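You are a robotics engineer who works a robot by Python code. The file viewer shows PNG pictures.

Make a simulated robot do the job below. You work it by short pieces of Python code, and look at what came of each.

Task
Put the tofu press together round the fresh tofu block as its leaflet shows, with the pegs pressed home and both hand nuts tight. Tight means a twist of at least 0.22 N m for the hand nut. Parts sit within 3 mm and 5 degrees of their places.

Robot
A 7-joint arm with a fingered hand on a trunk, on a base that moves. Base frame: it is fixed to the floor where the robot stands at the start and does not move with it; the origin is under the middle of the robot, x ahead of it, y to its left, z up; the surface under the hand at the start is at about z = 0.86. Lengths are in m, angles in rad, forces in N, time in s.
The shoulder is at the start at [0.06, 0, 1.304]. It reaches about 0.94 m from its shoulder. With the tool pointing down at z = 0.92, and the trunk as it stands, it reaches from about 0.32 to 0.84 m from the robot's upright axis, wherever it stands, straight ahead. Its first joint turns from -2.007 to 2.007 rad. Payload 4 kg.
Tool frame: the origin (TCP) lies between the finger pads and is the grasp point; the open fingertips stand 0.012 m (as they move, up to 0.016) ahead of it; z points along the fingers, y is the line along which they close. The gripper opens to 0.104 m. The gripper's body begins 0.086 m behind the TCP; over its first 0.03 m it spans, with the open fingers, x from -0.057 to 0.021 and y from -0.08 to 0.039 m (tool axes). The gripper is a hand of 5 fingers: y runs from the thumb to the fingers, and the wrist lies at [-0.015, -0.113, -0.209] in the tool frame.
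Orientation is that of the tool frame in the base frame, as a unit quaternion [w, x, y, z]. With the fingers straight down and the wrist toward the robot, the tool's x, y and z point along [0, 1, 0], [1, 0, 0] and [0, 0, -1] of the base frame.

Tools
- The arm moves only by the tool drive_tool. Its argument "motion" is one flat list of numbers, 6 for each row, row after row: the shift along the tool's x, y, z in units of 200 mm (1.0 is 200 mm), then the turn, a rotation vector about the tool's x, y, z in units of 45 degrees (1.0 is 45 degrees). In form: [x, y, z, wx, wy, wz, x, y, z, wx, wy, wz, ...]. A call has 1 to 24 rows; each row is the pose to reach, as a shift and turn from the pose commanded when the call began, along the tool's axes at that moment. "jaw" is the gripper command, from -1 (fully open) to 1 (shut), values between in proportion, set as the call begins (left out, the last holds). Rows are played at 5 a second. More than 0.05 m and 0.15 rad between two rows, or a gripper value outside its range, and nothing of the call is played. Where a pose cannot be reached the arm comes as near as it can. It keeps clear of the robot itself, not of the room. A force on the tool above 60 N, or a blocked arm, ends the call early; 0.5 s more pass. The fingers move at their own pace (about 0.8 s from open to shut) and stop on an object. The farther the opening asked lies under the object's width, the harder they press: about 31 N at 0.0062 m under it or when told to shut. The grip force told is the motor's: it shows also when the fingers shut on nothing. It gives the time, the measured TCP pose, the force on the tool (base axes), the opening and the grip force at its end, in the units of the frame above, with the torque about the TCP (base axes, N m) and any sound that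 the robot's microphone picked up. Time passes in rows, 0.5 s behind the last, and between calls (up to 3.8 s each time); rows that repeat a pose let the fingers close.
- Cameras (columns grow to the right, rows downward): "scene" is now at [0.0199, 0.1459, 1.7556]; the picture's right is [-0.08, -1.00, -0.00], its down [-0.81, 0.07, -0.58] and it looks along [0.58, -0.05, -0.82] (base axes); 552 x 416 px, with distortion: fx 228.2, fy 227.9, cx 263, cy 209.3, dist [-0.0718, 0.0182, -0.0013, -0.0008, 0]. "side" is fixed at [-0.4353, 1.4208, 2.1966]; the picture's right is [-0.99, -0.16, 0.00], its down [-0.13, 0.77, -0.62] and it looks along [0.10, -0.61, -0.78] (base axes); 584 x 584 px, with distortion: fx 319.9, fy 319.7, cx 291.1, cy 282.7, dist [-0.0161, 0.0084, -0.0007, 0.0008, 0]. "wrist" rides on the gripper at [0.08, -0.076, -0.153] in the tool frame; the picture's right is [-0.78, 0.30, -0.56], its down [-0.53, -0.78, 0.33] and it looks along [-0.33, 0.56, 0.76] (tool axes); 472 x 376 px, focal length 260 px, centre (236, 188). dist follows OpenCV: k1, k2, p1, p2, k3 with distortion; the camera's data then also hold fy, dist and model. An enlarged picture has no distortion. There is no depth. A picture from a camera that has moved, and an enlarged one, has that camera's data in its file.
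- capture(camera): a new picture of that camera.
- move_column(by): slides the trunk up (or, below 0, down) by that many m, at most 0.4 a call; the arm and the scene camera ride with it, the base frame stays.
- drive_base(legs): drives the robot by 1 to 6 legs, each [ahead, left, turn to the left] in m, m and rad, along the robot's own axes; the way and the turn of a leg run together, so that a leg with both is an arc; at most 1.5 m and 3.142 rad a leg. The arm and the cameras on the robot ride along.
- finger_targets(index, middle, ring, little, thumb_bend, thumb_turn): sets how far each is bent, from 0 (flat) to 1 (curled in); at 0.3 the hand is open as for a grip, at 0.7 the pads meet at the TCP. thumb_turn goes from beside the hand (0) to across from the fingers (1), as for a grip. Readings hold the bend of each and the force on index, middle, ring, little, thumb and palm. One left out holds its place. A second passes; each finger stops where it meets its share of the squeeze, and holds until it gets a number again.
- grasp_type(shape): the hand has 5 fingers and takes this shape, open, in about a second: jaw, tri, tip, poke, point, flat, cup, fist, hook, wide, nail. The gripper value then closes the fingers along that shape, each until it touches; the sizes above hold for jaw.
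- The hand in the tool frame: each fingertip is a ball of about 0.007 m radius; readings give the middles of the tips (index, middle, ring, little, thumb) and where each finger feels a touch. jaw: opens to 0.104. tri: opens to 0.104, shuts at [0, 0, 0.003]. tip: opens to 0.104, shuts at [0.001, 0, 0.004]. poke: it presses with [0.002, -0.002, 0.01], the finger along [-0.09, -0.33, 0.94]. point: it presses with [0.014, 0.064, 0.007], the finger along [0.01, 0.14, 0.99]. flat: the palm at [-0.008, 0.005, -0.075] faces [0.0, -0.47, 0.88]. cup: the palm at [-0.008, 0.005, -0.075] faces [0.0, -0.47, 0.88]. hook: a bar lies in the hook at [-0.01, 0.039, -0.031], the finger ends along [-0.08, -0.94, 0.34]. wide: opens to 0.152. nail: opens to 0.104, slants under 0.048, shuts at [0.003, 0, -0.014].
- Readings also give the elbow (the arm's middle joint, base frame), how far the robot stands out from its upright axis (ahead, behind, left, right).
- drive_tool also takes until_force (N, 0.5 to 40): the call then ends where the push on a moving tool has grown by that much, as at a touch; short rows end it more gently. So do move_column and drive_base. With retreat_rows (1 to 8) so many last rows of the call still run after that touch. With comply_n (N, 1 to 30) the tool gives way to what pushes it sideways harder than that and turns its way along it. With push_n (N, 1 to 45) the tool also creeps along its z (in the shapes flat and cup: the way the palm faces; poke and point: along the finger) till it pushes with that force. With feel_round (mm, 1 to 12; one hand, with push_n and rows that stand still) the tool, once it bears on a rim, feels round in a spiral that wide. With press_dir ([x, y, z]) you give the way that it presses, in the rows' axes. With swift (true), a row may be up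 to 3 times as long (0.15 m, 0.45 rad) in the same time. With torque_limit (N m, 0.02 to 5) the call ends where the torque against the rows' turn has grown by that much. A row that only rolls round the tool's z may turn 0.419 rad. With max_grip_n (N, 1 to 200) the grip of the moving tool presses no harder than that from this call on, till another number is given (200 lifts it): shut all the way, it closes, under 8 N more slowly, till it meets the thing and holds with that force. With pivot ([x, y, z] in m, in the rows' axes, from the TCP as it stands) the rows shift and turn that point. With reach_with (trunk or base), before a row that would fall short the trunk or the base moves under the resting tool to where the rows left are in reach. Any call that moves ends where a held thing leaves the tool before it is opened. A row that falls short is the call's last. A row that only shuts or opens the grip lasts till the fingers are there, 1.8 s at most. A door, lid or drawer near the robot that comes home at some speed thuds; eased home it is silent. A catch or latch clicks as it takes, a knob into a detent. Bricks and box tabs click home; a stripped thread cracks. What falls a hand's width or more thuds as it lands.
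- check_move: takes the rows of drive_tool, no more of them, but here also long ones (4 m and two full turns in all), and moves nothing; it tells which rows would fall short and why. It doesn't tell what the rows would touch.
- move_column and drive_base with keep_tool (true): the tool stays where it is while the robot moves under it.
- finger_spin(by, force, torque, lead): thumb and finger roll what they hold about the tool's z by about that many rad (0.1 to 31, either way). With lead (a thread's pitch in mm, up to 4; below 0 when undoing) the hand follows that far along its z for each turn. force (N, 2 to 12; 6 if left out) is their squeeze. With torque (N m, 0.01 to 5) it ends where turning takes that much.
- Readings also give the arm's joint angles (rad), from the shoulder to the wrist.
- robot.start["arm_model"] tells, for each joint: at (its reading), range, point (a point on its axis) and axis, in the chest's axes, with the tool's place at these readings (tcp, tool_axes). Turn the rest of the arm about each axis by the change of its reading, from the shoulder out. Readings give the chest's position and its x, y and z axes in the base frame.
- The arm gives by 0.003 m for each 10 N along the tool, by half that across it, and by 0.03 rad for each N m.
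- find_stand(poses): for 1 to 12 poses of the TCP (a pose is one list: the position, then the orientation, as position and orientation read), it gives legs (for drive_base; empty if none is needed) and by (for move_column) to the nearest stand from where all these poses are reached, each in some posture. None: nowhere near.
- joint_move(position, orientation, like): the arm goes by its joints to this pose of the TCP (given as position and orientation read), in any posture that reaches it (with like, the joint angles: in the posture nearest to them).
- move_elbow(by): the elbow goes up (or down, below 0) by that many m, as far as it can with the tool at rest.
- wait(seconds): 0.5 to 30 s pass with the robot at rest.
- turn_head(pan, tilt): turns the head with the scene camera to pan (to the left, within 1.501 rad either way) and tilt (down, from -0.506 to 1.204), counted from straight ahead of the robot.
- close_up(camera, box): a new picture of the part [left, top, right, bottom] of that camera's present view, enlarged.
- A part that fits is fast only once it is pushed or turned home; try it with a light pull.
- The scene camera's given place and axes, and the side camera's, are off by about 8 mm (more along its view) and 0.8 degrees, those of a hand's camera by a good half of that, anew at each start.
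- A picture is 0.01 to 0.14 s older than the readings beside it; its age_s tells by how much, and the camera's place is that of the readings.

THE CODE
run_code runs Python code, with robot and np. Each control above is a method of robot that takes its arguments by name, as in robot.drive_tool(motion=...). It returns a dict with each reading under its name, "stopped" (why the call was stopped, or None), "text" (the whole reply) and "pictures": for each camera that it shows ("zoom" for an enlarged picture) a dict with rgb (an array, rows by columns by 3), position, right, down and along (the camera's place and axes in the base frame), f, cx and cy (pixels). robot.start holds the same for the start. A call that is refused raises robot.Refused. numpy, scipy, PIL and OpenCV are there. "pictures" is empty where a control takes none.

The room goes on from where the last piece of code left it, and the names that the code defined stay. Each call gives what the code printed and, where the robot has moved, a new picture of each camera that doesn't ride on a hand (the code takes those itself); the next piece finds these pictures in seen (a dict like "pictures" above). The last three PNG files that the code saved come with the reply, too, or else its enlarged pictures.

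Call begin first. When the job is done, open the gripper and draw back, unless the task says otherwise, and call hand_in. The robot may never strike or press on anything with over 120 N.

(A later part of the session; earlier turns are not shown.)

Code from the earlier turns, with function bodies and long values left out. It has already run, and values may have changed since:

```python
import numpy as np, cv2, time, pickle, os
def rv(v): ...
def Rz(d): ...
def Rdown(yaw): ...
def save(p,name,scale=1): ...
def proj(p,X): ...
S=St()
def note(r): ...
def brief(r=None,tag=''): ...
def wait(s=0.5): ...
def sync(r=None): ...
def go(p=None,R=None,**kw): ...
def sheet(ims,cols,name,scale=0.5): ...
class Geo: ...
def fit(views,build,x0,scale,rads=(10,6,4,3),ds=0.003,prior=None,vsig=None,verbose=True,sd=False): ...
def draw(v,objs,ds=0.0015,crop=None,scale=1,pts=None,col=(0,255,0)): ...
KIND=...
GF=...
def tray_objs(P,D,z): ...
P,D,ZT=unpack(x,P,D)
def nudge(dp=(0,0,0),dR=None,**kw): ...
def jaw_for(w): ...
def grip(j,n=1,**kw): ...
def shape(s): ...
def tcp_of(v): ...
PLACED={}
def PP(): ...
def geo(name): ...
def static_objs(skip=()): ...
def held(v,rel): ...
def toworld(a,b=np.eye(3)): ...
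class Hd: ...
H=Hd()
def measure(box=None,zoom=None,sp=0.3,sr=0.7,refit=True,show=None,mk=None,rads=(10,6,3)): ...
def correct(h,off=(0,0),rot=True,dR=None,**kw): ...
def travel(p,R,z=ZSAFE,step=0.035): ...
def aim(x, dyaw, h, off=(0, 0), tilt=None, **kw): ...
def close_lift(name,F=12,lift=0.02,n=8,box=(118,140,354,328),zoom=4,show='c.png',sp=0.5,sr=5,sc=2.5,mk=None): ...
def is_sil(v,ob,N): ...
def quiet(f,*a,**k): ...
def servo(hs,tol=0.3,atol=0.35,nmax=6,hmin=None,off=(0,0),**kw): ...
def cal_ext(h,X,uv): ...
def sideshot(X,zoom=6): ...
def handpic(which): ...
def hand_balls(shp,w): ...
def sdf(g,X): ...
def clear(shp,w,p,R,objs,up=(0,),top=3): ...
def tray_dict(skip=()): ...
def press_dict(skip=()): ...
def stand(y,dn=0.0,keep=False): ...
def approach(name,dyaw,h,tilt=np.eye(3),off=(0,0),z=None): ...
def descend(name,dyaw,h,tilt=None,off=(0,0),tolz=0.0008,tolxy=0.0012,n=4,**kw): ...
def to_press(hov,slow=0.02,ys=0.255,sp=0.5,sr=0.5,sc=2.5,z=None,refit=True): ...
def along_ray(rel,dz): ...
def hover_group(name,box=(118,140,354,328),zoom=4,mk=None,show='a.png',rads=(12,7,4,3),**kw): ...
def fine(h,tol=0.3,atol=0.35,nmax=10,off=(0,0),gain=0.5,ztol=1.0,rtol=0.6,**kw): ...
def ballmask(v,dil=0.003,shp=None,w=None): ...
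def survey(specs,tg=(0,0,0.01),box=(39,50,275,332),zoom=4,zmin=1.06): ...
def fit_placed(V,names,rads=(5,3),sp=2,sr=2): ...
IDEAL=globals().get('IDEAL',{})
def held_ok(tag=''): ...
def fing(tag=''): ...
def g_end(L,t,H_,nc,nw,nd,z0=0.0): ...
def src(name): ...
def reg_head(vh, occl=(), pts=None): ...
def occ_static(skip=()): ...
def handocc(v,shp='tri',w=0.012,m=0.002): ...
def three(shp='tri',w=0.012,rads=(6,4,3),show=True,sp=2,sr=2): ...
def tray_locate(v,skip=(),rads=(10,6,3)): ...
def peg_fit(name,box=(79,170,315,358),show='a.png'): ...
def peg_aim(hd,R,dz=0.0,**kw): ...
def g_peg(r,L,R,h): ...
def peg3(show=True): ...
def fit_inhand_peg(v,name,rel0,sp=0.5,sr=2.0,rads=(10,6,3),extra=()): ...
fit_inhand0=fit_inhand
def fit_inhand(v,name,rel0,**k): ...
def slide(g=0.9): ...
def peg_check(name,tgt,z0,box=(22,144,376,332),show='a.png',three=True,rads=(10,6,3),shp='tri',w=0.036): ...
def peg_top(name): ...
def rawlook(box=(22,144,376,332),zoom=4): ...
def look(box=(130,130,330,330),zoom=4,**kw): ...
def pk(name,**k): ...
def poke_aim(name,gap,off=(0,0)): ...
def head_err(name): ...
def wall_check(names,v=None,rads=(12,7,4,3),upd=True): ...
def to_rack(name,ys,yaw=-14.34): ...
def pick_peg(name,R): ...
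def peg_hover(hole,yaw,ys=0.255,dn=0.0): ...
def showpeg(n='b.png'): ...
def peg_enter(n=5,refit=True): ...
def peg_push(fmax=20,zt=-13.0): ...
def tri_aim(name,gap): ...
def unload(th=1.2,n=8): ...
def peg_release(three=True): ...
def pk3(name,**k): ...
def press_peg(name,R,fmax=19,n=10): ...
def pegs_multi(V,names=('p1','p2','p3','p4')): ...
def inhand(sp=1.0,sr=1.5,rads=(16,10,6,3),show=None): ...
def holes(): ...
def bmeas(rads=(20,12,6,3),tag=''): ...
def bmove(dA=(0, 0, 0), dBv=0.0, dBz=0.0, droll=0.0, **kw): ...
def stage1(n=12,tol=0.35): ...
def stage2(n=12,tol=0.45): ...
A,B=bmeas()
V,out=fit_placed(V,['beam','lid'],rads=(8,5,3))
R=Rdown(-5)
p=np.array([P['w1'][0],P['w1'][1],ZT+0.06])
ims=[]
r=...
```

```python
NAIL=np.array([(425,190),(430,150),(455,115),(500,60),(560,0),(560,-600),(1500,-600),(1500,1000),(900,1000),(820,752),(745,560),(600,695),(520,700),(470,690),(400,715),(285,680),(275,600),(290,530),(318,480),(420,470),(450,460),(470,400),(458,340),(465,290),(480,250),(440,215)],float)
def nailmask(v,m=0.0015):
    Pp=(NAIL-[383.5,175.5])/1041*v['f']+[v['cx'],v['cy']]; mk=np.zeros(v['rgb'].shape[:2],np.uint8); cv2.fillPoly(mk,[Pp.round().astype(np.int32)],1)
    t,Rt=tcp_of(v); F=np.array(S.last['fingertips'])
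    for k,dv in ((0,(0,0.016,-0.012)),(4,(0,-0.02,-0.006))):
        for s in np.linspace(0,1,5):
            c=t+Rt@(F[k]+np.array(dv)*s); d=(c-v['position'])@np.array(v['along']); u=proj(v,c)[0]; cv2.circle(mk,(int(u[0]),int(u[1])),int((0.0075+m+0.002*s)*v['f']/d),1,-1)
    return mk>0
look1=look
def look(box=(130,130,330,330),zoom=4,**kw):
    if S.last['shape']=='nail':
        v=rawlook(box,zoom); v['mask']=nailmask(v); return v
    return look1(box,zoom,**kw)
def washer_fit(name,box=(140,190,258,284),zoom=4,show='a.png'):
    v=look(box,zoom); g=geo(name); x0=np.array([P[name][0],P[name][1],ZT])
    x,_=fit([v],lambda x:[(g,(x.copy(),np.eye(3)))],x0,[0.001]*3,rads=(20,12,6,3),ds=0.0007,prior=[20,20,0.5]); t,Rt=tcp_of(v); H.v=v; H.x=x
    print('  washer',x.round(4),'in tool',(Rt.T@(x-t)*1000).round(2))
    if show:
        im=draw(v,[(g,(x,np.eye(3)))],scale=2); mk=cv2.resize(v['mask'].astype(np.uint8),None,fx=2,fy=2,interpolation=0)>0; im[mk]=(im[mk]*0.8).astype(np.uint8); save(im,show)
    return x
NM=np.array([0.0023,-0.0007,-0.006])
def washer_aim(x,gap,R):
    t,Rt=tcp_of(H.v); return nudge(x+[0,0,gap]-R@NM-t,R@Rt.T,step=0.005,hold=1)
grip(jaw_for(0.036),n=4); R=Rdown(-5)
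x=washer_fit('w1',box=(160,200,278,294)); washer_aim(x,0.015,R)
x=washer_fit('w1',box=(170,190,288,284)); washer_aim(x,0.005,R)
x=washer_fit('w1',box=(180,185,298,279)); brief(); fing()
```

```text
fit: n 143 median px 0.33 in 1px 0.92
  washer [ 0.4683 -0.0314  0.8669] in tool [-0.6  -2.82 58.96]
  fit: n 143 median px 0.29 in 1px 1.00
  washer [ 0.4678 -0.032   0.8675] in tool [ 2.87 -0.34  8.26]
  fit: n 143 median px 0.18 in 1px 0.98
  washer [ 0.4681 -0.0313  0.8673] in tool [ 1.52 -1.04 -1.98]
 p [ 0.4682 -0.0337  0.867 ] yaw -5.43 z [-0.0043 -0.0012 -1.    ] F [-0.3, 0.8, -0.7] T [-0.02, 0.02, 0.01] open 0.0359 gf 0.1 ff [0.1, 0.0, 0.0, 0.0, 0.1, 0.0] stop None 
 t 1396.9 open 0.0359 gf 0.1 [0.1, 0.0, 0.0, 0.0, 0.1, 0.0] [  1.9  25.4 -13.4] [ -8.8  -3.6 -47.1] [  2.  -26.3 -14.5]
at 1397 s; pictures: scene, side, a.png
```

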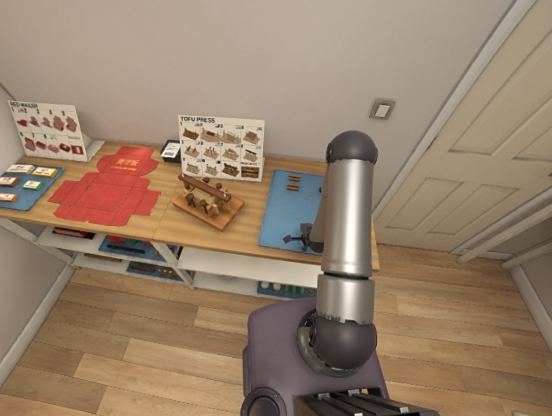

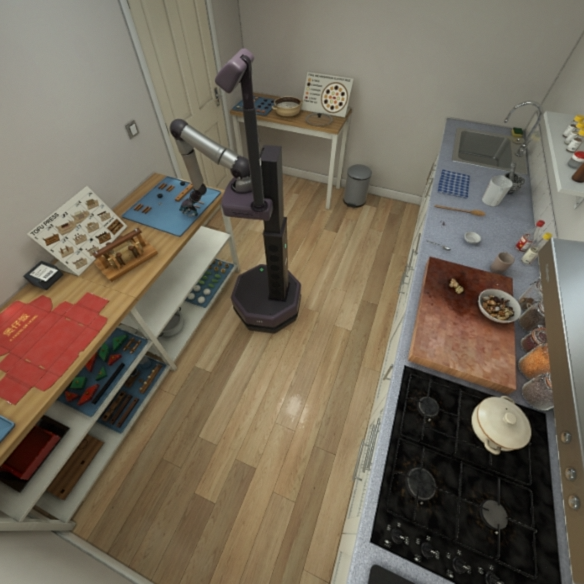

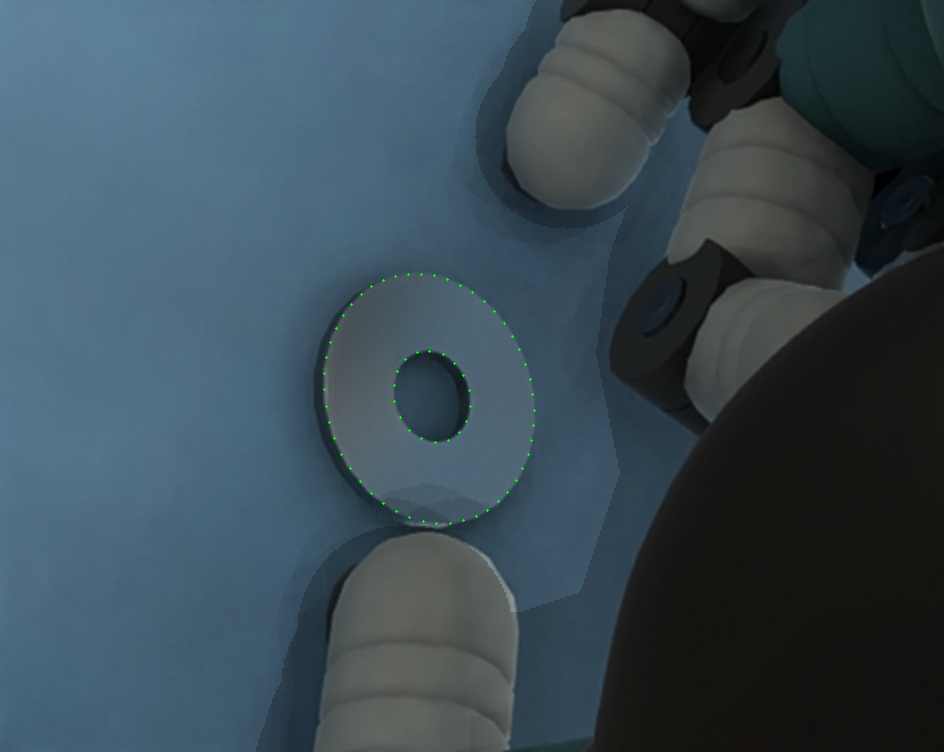

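```python
D['washer']=np.array([0.012,0.0043,0.0019]); ZT0=ZT
def washer_fit(name,box=(180,185,298,279),zoom=4,show='a.png',rads=(20,12,6,3)):
    v=look(box,zoom); g=geo(name); x0=np.array([P[name][0],P[name][1],0.8652])
    x,_=fit([v],lambda x:[(g,(x.copy(),np.eye(3)))],x0,[0.001]*3,rads=rads,ds=0.0007,prior=[20,20,0.3],verbose=False); t,Rt=tcp_of(v); H.v=v; H.x=x
    H.wt=Rt.T@(x-t); print('  washer',x.round(4),'in tool',(H.wt*1000).round(2))
    if show: save(draw(v,[(g,(x,np.eye(3)))],scale=2),show)
    return x
x=washer_fit('w1')
for i in range(4):
    if np.abs(H.wt[:2]-NM[:2]).max()<0.0006: break
    t,Rt=tcp_of(H.v); d=x-Rt@NM-t; d[2]=0; nudge(d*0.8,hold=1); x=washer_fit('w1')
r=note(robot.drive_tool(motion=[0.0]*6*10,push_n=3)); sync(r); print(r['text'][:200]); brief(); fing(); x=washer_fit('w1')
```

```text
washer [ 0.4691 -0.0325  0.8648] in tool [0.39 0.06 0.48]
  washer [ 0.4696 -0.0327  0.8652] in tool [ 0.41 -0.76  0.32]
  washer [ 0.4683 -0.0327  0.8649] in tool [ 3.32 -0.71 -0.38]
  washer [ 0.4684 -0.0324  0.8648] in tool [ 3.74 -0.63 -0.19]
  washer [ 0.4687 -0.0325  0.8649] in tool [ 2.58 -1.1   0.49]
t: 1401.7
position: [0.4699, -0.0367, 0.8591]
orientation: [-0.001, 0.739, 0.673, -0.002]
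ft_force: [1.0, -0.9, 3.4]
mean force: [0.58, -0.23, 0.91]
ft_torque: [0.02, 0.14, 0.03]
opening: 0.036
grippe
 p [ 0.4699 -0.0367  0.8591] yaw -5.35 z [-0.0043 -0.0012 -1.    ] F [0.58, -0.23, 0.91] T [0.02, 0.14, 0.03] open 0.036 gf 0.0 ff [0.9, 0.0, 0.0, 0.0, 2.6, 0.1] stop None 
 t 1401.7 open 0.036 gf 0.0 [0.9, 0.0, 0.0, 0.0, 2.6, 0.1] [  1.7  24.8 -13.8] [ -8.8  -3.6 -47.1] [  1.1 -26.  -15. ]
  washer [ 0.4687 -0.0321  0.8649] in tool [ 1.89 -1.78 -5.68]
at 1402 s; pictures: scene, side, a.png
```

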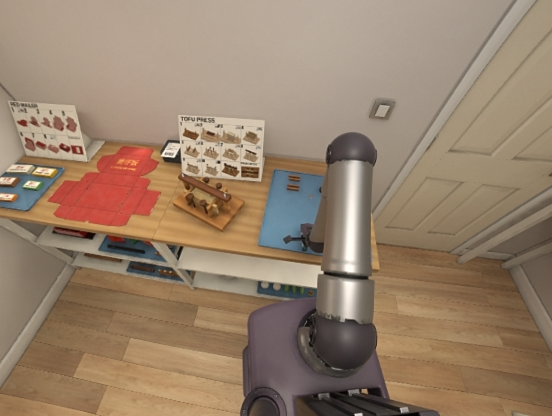

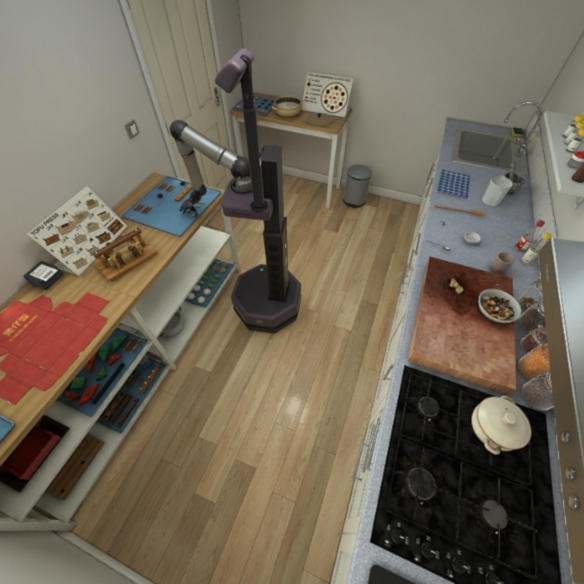

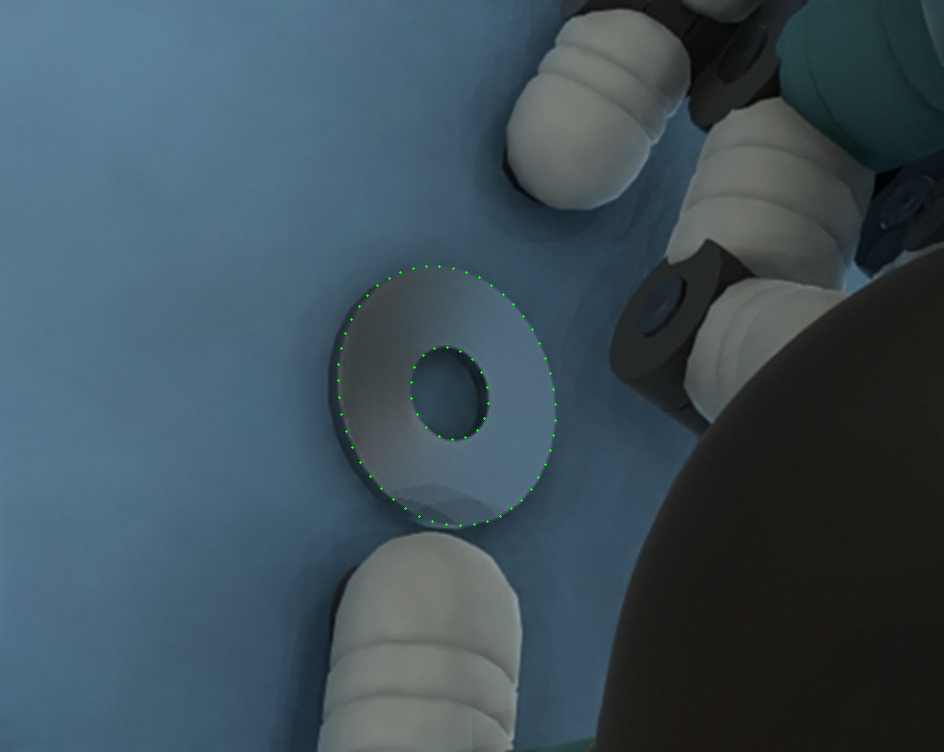

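```python
r=note(robot.drive_tool(motion=[0.0]*6*16,jaw=1.0,max_grip_n=5,push_n=3)); sync(r); brief(); fing(); print(r['touch']); x=washer_fit('w1')
```

```text
p [ 0.4692 -0.0356  0.8584] yaw -5.51 z [ 0.0015  0.0013 -1.    ] F [-0.21, -0.48, 2.68] T [0.02, 0.01, 0.0] open 0.0167 gf 4.5 ff [8.1, 0.0, 0.0, 0.0, 7.1, 0.0] stop None 
 t 1405.1 open 0.0167 gf 4.5 [8.1, 0.0, 0.0, 0.0, 7.1, 0.0] [  2.8  14.6 -14. ] [ -8.2  -2.7 -57.3] [  2.2 -17.9 -14.8]
[[0.0015, 0.0106, -0.0069], None, None, None, [0.0013, -0.0127, -0.0066]]
  washer [ 0.468  -0.0332  0.8651] in tool [ 2.88 -1.15 -6.26]
at 1405 s; pictures: scene, side, a.png
```

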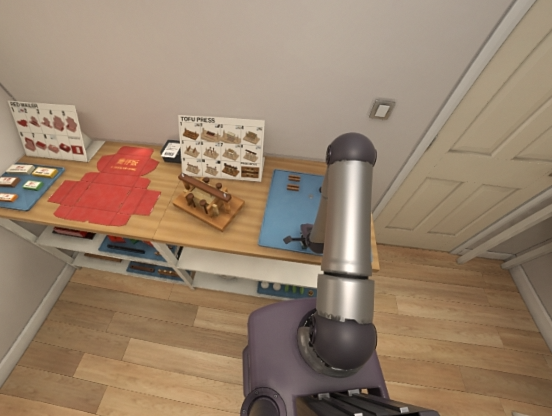

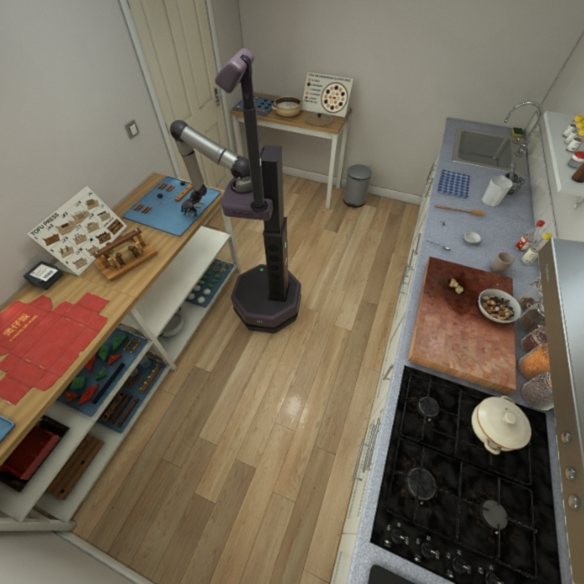

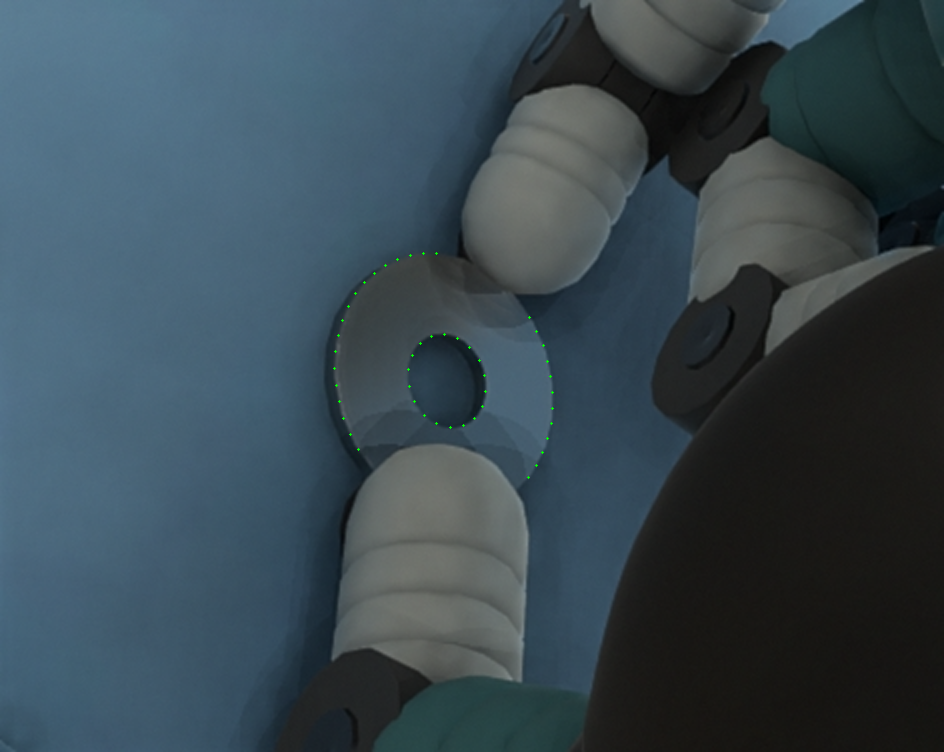

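```python
H.name='w1'; H.rel=(H.wt.copy(),np.diag([1.,-1,-1]))
def fit_inhand_washer(v,name,rel0,sp=0.7,sr=4.0,rads=(10,6,3),extra=(),sz=0.2):
    t,Rt=tcp_of(v); g=geo(name); R0_=Rt@rel0[1]; p0=t+Rt@rel0[0]
    T=lambda x:(p0+x[:3],rv(np.radians([x[3],x[4],0]))@R0_)
    x,_=fit([v],lambda x:[(g,T(x))]+list(extra),np.zeros(5),[0.001]*3+[1]*2,rads=rads,ds=0.0005,prior=[sp,sp,sz,sr,sr])
    p,R=T(x); rel=(Rt.T@(p-t),Rt.T@R); print('  washer in tool',(rel[0]*1000).round(2),'tilt',np.degrees(rel[1][:2,2]).round(1),'sd',(fit.sd*[1000,1000,1000,1,1]).round(2))
    return rel
def fit_inhand(v,name,rel0,**k):
    return {'peg':fit_inhand_peg,'washer':fit_inhand_washer}.get(KIND[name],fit_inhand0)(v,name,rel0,**k)
def wlook(show='a.png',**k):
    v=look((180,185,298,279),4); H.rel=fit_inhand(v,H.name,H.rel,**k)
    if show: save(draw(v,[(geo(H.name),held(v,H.rel))],scale=2),show)
r=nudge([0,0,0.009],step=0.004,hold=2); brief(); fing(); wlook()
wait(4); brief(); fing(); wlook('b.png')
```

```text
p [ 0.4671 -0.0369  0.8671] yaw -5.27 z [ 0.  0. -1.] F [-0.3, -0.6, 0.25] T [0.0, 0.0, 0.02] open 0.0165 gf 5.3 ff [5.4, 0.0, 0.0, 0.0, 5.4, 0.0] stop None 
 t 1406.2 open 0.0165 gf 5.3 [5.4, 0.0, 0.0, 0.0, 5.4, 0.0] [  2.7  15.1 -13.6] [ -8.2  -2.7 -57.3] [  2.2 -17.9 -14.8]
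  fit: n 140 median px 0.22 in 1px 0.74
  washer in tool [ 3.31 -1.43 -6.25] tilt [ 3.4 -2. ] sd [0.1  0.11 0.19 0.37 0.56]
 p [ 0.4672 -0.0369  0.8671] yaw -5.27 z [ 0.  0. -1.] F [0.02, 0.12, 0.05] T [-0.02, -0.01, 0.04] open 0.0165 gf 4.9 ff [5.4, 0.0, 0.1, 0.0, 5.5, 0.0] stop None 
 t 1410.2 open 0.0165 gf 4.9 [5.4, 0.0, 0.1, 0.0, 5.5, 0.0] [  2.7  15.1 -13.6] [ -8.2  -2.7 -57.3] [  2.2 -17.9 -14.8]
  fit: n 140 median px 0.23 in 1px 0.74
  washer in tool [ 3.32 -1.44 -6.27] tilt [ 3.4 -2. ] sd [0.1  0.11 0.19 0.37 0.56]
at 1410 s; pictures: scene, side, a.png, b.png
```

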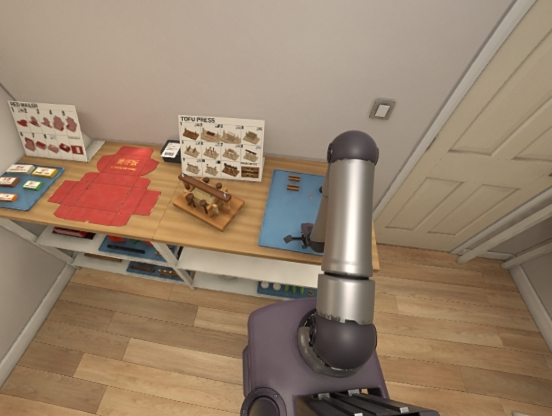

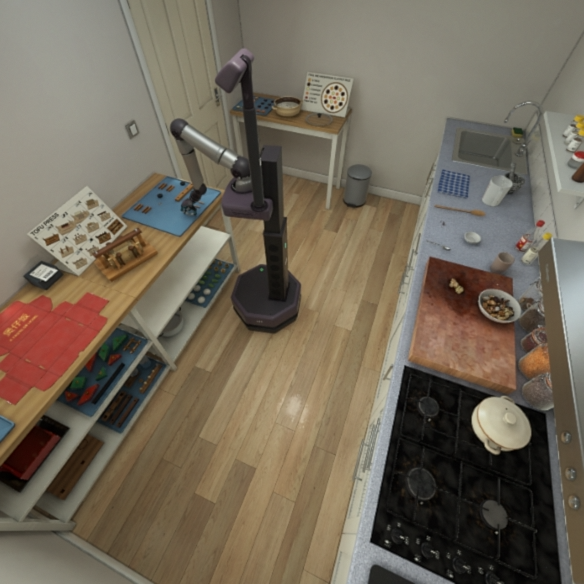

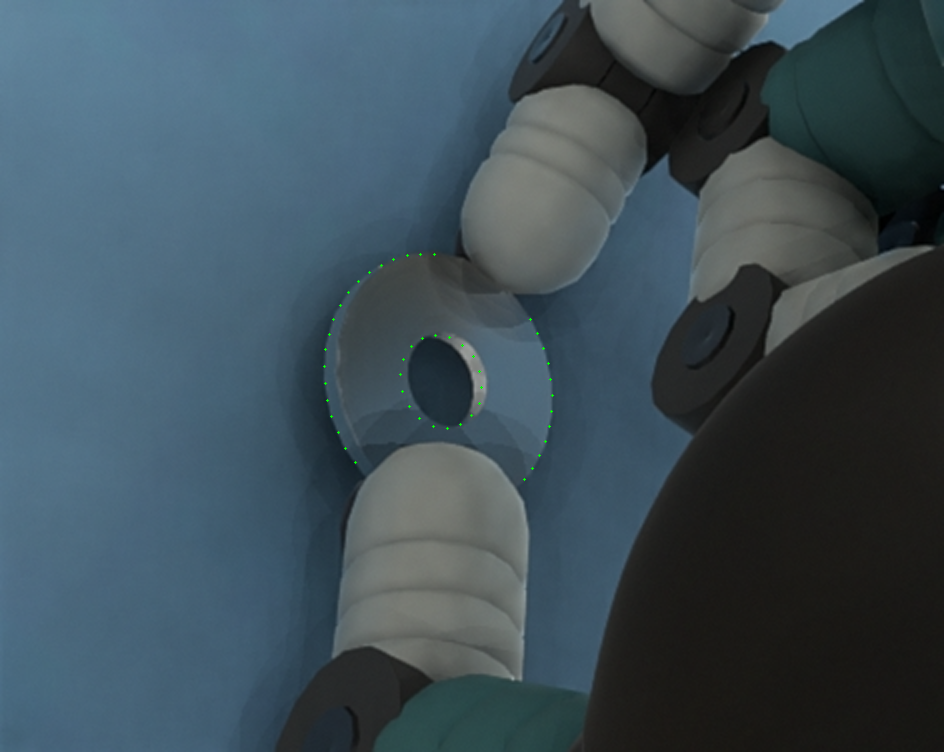

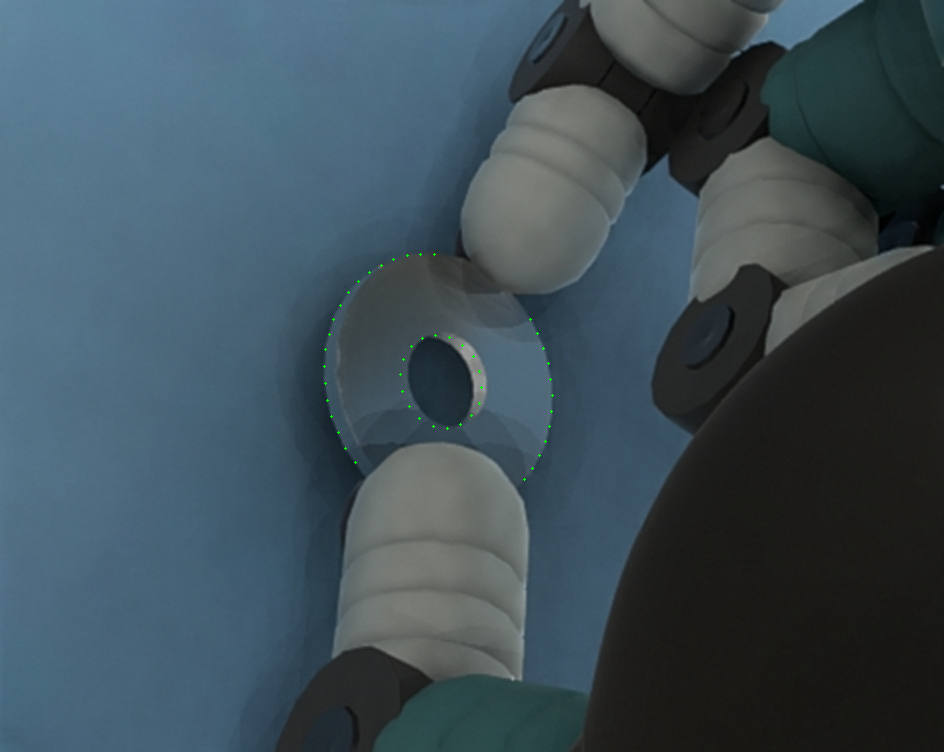

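```python
class Tube(Geo):
    def __init__(s,R,r,h):
        Geo.__init__(s); s.R,s.r,s.h=R,r,h; s.circ+=[(0,0,R,h),(0,0,r,h),(0,0,R,0),(0,0,r,0)]; s.cyl.append((0,0,R,0,h))
    def hides(s,cam,P_,m=0.0002):
        D_=cam-P_; hid=np.zeros(len(P_),bool)
        for z in np.linspace(0.0003,s.h-0.0001,4):
            t=(z-P_[:,2])/np.where(np.abs(D_[:,2])<1e-9,1e-9,D_[:,2]); q=np.hypot(P_[:,0]+t*D_[:,0],P_[:,1]+t*D_[:,1])
            hid|=(t>0)&(t<1)&(q>s.r+0.00015)&(q<s.R-0.00015)
        return hid
GF['washer']=Tube
H.rel=(np.array([0.00288,-0.00115,-0.00626]),np.diag([1.,-1,-1])); wlook('a.png',rads=(4,3),sr=1.5)
P.pop('w1')
go([S.cp[0],S.cp[1],1.10],step=0.008,hold=1); fing(); wlook('b.png',rads=(6,4,3),sr=1.5)
```

```text
fit: n 221 median px 0.15 in 1px 0.96
  washer in tool [ 2.94 -1.04 -6.24] tilt [-0.6  0.2] sd [0.09 0.1  0.18 0.29 0.4 ]
 t 1417.2 open 0.0161 gf 5.2 [4.5, 0.0, 0.0, 0.0, 4.4, 0.1] [  2.7  15.1 -13.6] [ -8.2  -2.7 -57.3] [  2.1 -18.1 -14.5]
  fit: n 224 median px 0.30 in 1px 0.92
  washer in tool [ 2.99 -1.39 -6.19] tilt [-0.5 -0.9] sd [0.09 0.1  0.18 0.29 0.42]
at 1417 s; pictures: scene, side, a.png, b.png
```

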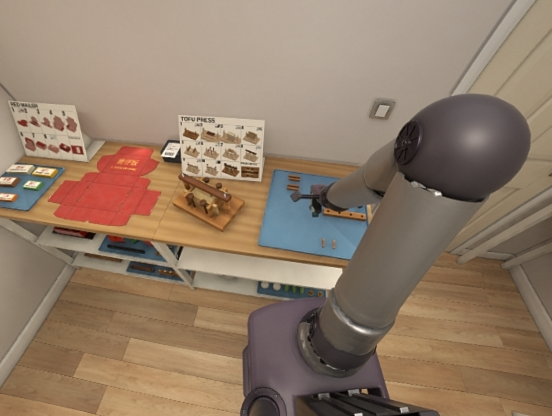

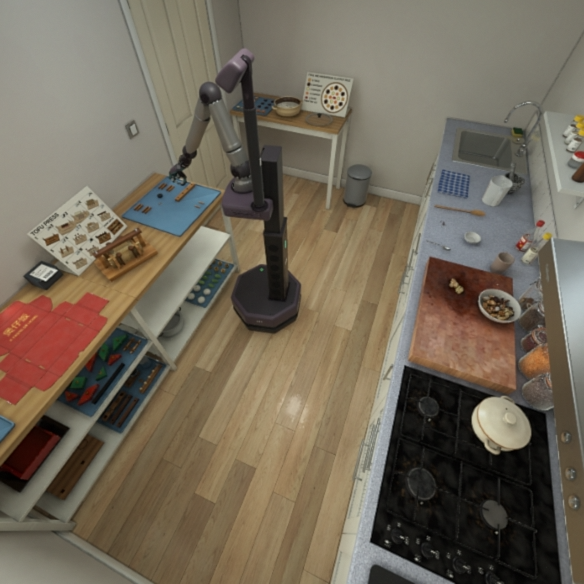

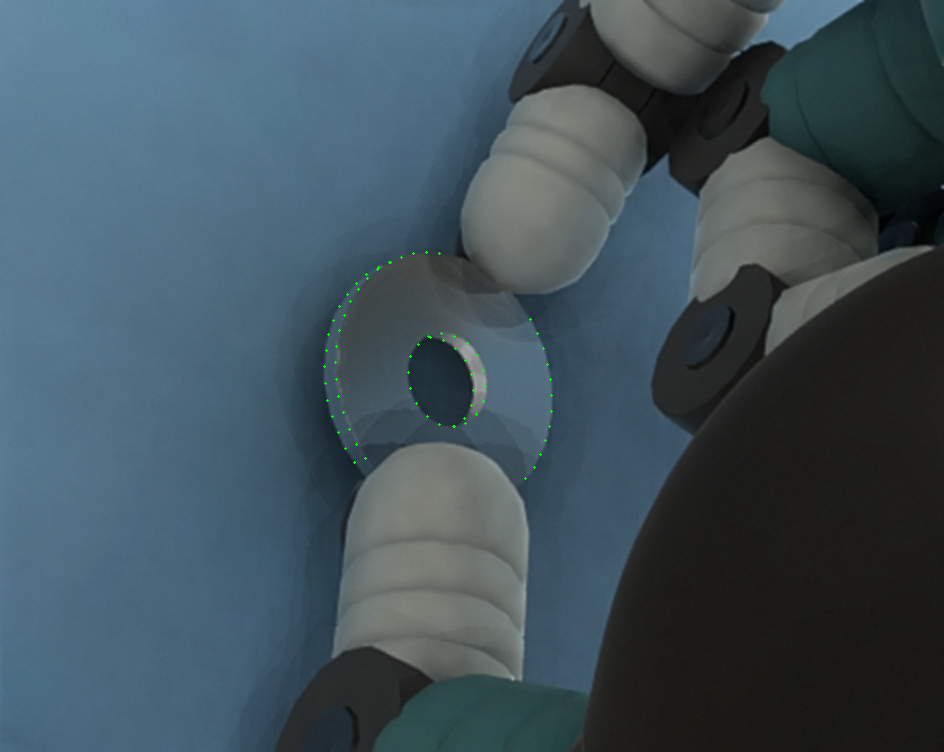

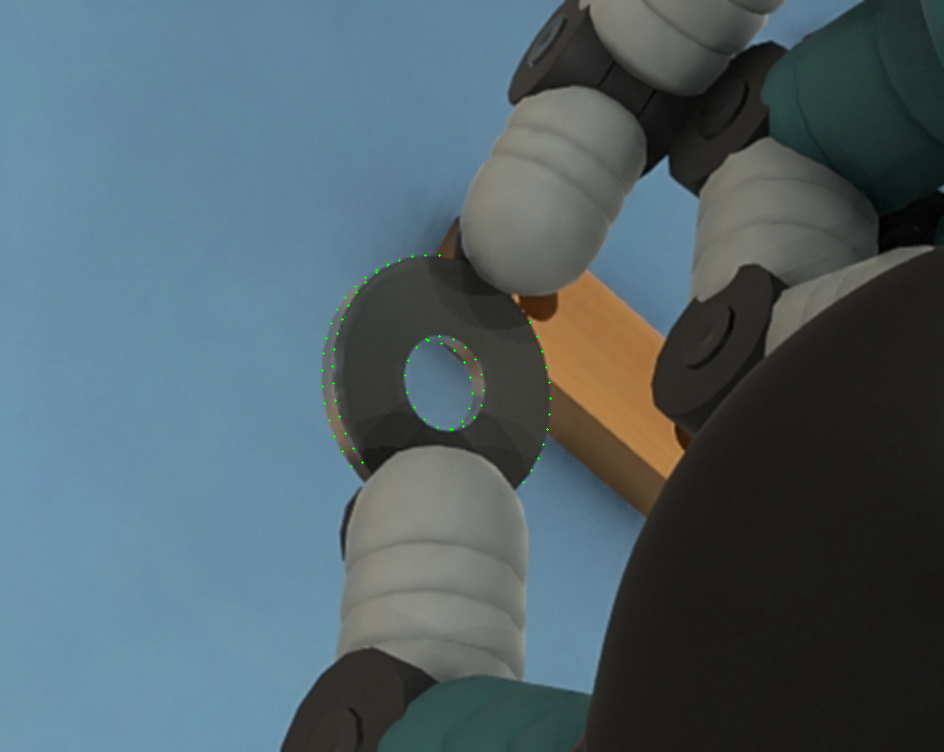

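```python
go([0.58,0.0,1.09],step=0.02,hold=1); stand(0.20); fing()
H.tgt=(np.array([-0.115,0,0.1292]),np.eye(3)); R=Rdown(-5)
p=toworld(H.tgt[0]+[0,0,0.03])[0]-R@H.rel[0]; go([p[0],p[1],1.09],R,step=0.02,astep=0.05); go(p,R,step=0.01,hold=2); fing(); print(S.last['joint angles'],S.last['elbow'])
Rp=PP()[1].T@S.cR@H.rel[1]; H.tgt=(H.tgt[0],Rz(np.degrees(np.arctan2(Rp[1,0],Rp[0,0]))))
H.box=(62,91,298,373); H.zoom=4; H.mk={'x':0}
MK=dict(sp=0.5,sr=1.5,rads=(5,3))
quiet(measure,refit=True,**MK); correct(0.012,rot=False,step=0.005); measure(refit=True,**MK)
save(draw(H.v,static_objs()+[(geo('w1'),H.T)]),'a.png')
```

```text
base at [0.0476, 0.1983, 1.2753]
 t 1421.5 open 0.0162 gf 3.4 [3.0, 0.0, 0.0, 0.1, 3.0, 0.0] [  3.1  13.3 -13.3] [ -8.1  -4.5 -52.6] [  2.7 -19.6 -14. ]
 t 1425.0 open 0.0162 gf 3.6 [3.0, 0.1, 0.1, 0.0, 3.0, 0.0] [  3.1  13.3 -13.3] [ -8.1  -4.5 -52.6] [  2.7 -19.6 -14. ]
[-0.459, 0.717, -0.335, 1.88, -0.003, -0.04, 0.372] [0.3075, 0.3029, 1.5396]
  washer in tool [ 3.19 -1.83 -6.06] tilt [-2.3  0.3] sd [0.1  0.11 0.18 0.36 0.65]
  PART err mm [ 3.68  3.65 28.59] deg [ 1.18 -1.74 -0.19] | tcp [0.6264 0.2875 1.0427] cmd [0.6269 0.2827 1.044 ]
  fit: n 1320 median px 0.37 in 1px 0.86
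  view corr [[-0.16  0.64  0.84 -4.8  -2.89  0.2 ]]
  fit: n 204 median px 0.57 in 1px 0.70
  washer in tool [ 3.21 -1.86 -6.04] tilt [-2.2  0.8] sd [0.1  0.11 0.18 0.36 0.69]
  PART err mm [-2.24  0.   11.99] deg [ 1.61 -1.3  -0.21] | tcp [0.6261 0.2806 1.0261] cmd [0.6279 0.2776 1.0274]
at 1426 s; pictures: scene, side, a.png
```

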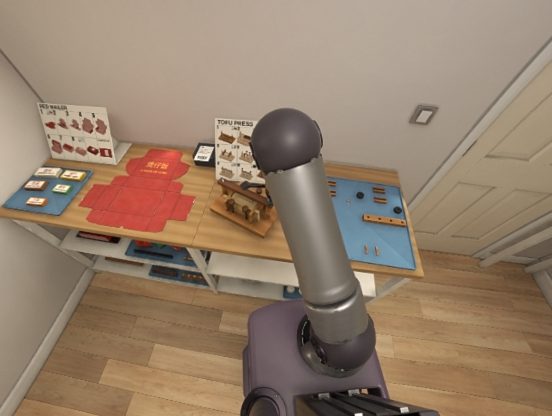

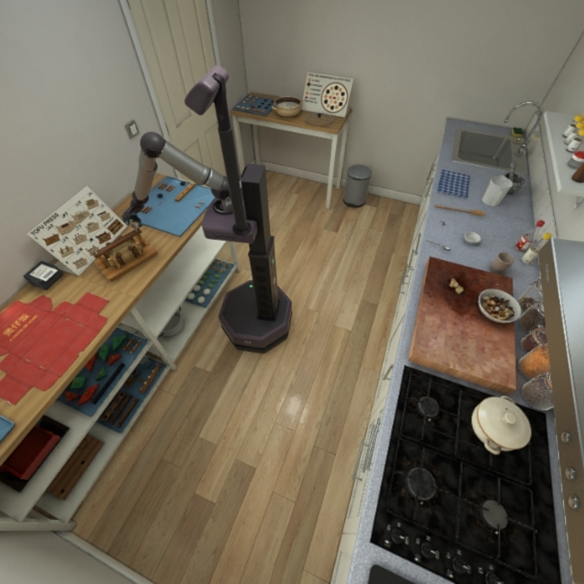

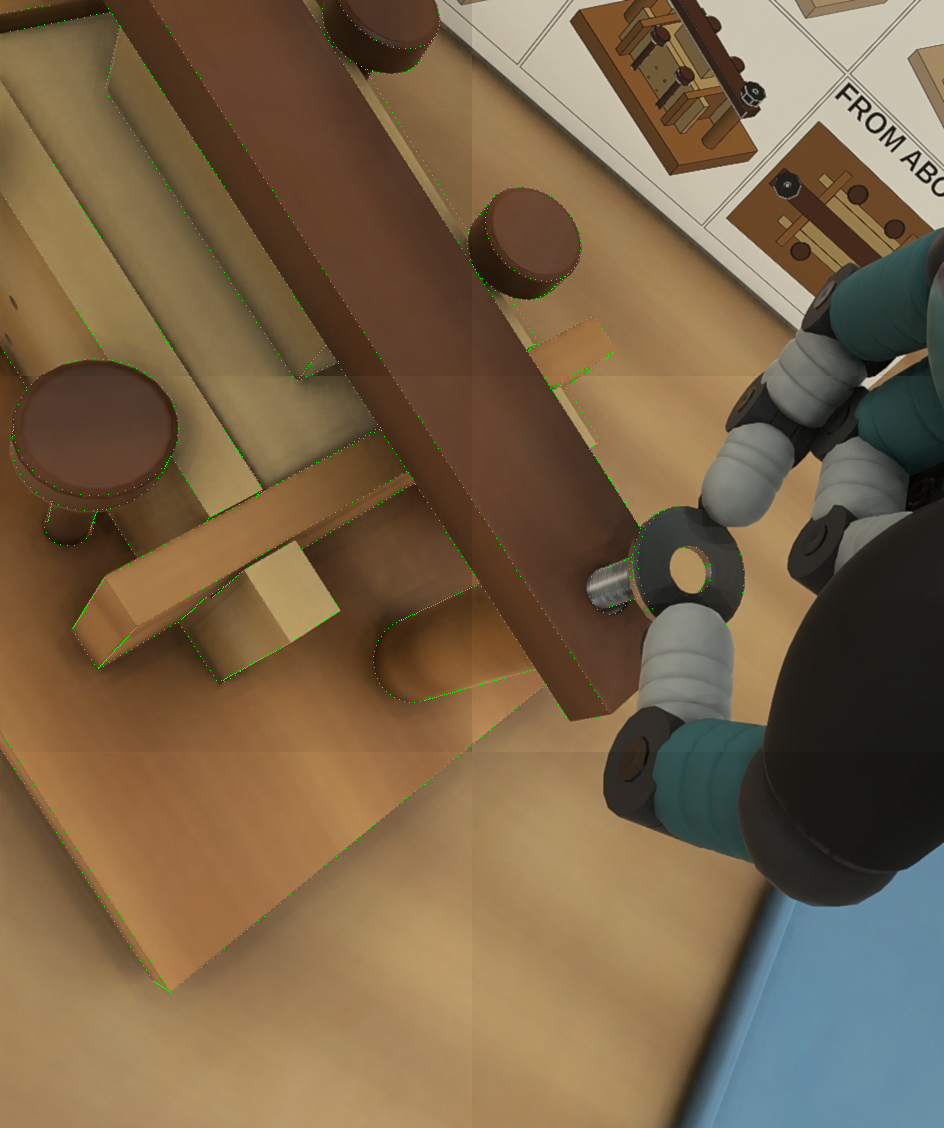

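```python
def wclose(n='b.png',box=(196,205,275,268)):
    v=rawlook(box,6); v.update({k:H.v[k] for k in ('position','right','down','along')}); v['mask']=None
    save(np.hstack([cv2.resize(v['rgb'],None,fx=1.8,fy=1.8,interpolation=cv2.INTER_CUBIC),draw(v,static_objs()+[(geo(H.name),H.T)],scale=1.8,ds=0.0008)]),n)
correct(0.004,rot=False,step=0.003); quiet(measure,refit=True,**MK)
ok=fine(0.0033,tol=0.25,atol=9,rtol=9,ztol=0.6,refit=True,nmax=10,**MK); print(ok); fing(); wclose()
```

```text
washer in tool [ 3.17 -1.85 -6.02] tilt [-2.1  1. ] sd [0.1  0.11 0.19 0.35 0.71]
  PART err mm [ 0.95 -1.15  4.59] deg [ 1.66 -1.27 -0.21] | tcp [0.6289 0.2826 1.0187] cmd [0.6291 0.2795 1.0194]
  washer in tool [ 3.18 -1.86 -6.01] tilt [-2.2  0.4] sd [0.1  0.11 0.19 0.35 0.68]
  PART err mm [ 0.26 -0.85  4.01] deg [ 1.2  -1.61 -0.21] | tcp [0.6282 0.2822 1.0182] cmd [0.6284 0.2794 1.0187]
  washer in tool [ 3.14 -1.78 -5.96] tilt [-2.2  0.5] sd [0.1  0.11 0.18 0.35 0.66]
  PART err mm [-0.71  0.2   3.34] deg [ 1.27 -1.49 -0.21] | tcp [0.6268 0.282  1.0175] cmd [0.628  0.2795 1.0184]
  washer in tool [ 3.03 -2.13 -5.99] tilt [ 2.1 -0.8] sd [0.09 0.1  0.18 0.32 0.43]
  PART err mm [-0.36 -0.33  2.57] deg [-1.92  1.59 -0.19] | tcp [0.6277 0.2821 1.0167] cmd [0.6283 0.2797 1.0184]
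  washer in tool [ 3.03 -2.14 -5.99] tilt [ 2.3 -0.8] sd [0.09 0.1  0.18 0.32 0.43]
  PART err mm [-0.49  0.04  3.07] deg [-2.    1.75 -0.19] | tcp [0.6274 0.2822 1.0172] cmd [0.6282 0.28   1.0187]
  washer in tool [ 3.03 -2.13 -5.98] tilt [ 2.3 -0.7] sd [0.09 0.1  0.18 0.31 0.43]
  PART err mm [0.26 0.5  3.29] deg [-1.93  1.78 -0.2 ] | tcp [0.6274 0.2831 1.0175] cmd [0.6284 0.2802 1.0187]
  washer in tool [ 3.02 -2.13 -5.98] tilt [ 2.3 -0.7] sd [0.09 0.1  0.18 0.32 0.43]
  PART err mm [0.05 0.34 3.41] deg [-1.96  1.87 -0.21] | tcp [0.6274 0.2828 1.0176] cmd [0.6285 0.2799 1.0187]
  washer in tool [ 3.02 -2.12 -5.96] tilt [ 2.4 -0.7] sd [0.09 0.1  0.18 0.32 0.43]
  PART err mm [ 0.39 -0.62  2.66] deg [-1.93  1.93 -0.19] | tcp [0.6284 0.2826 1.0169] cmd [0.6286 0.2798 1.0187]
  washer in tool [ 3.01 -2.1  -5.95] tilt [ 2.3 -0.7] sd [0.09 0.1  0.18 0.32 0.42]
  PART err mm [ 0.77 -1.01  3.14] deg [-1.95  1.87 -0.19] | tcp [0.6289 0.2827 1.0173] cmd [0.6283 0.2798 1.0191]
  washer in tool [ 3.01 -2.11 -5.95] tilt [ 2.2 -0.8] sd [0.09 0.1  0.18 0.31 0.42]
  PART err mm [ 0.36 -0.11  3.24] deg [-2.02  1.7  -0.2 ] | tcp [0.628  0.2828 1.0174] cmd [0.6276 0.2798 1.0191]
  washer in tool [ 3.01 -2.11 -5.94] tilt [ 2.3 -0.8] sd [0.09 0.1  0.18 0.32 0.43]
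  PART err mm [0.31 0.06 3.37] deg [-2.02  1.75 -0.2 ] | tcp [0.6278 0.2829 1.0176] cmd [0.6275 0.2797 1.0191]
False
 t 1433.2 open 0.0166 gf 3.0 [2.9, 0.0, 0.1, 0.0, 3.0, 0.0] [  3.1  13.3 -13.3] [ -8.1  -4.5 -52.6] [  1.9 -19.  -15.7]
at 1433 s; pictures: scene, side
```

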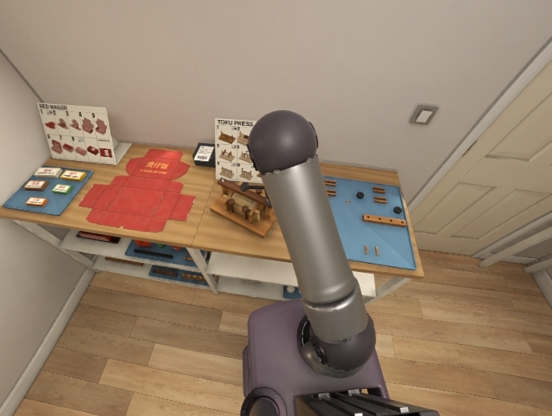

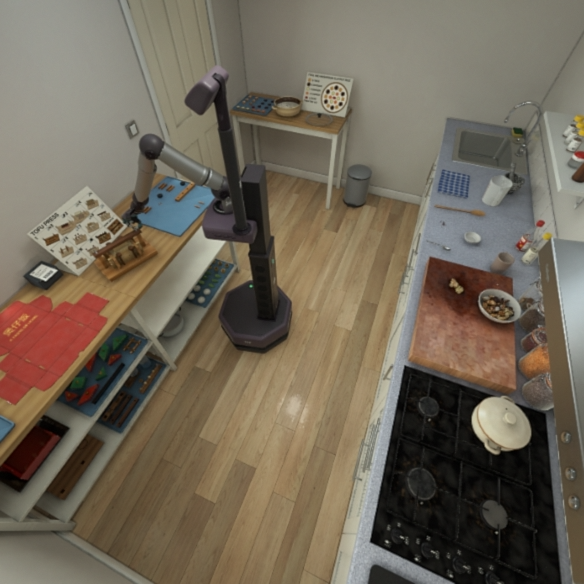

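```python
def wclose(n='b.png',box=(196,204,274,266)):
    v=rawlook(box,6); v.update({k:H.v[k] for k in ('position','right','down','along')}); v['mask']=None
    save(np.hstack([cv2.resize(v['rgb'],None,fx=1.8,fy=1.8,interpolation=cv2.INTER_CUBIC),draw(v,static_objs()+[(geo(H.name),H.T)],scale=1.8,ds=0.0008)])[:,:1900],n)
wclose()
```

```text
at 1433 s; pictures: b.png
```

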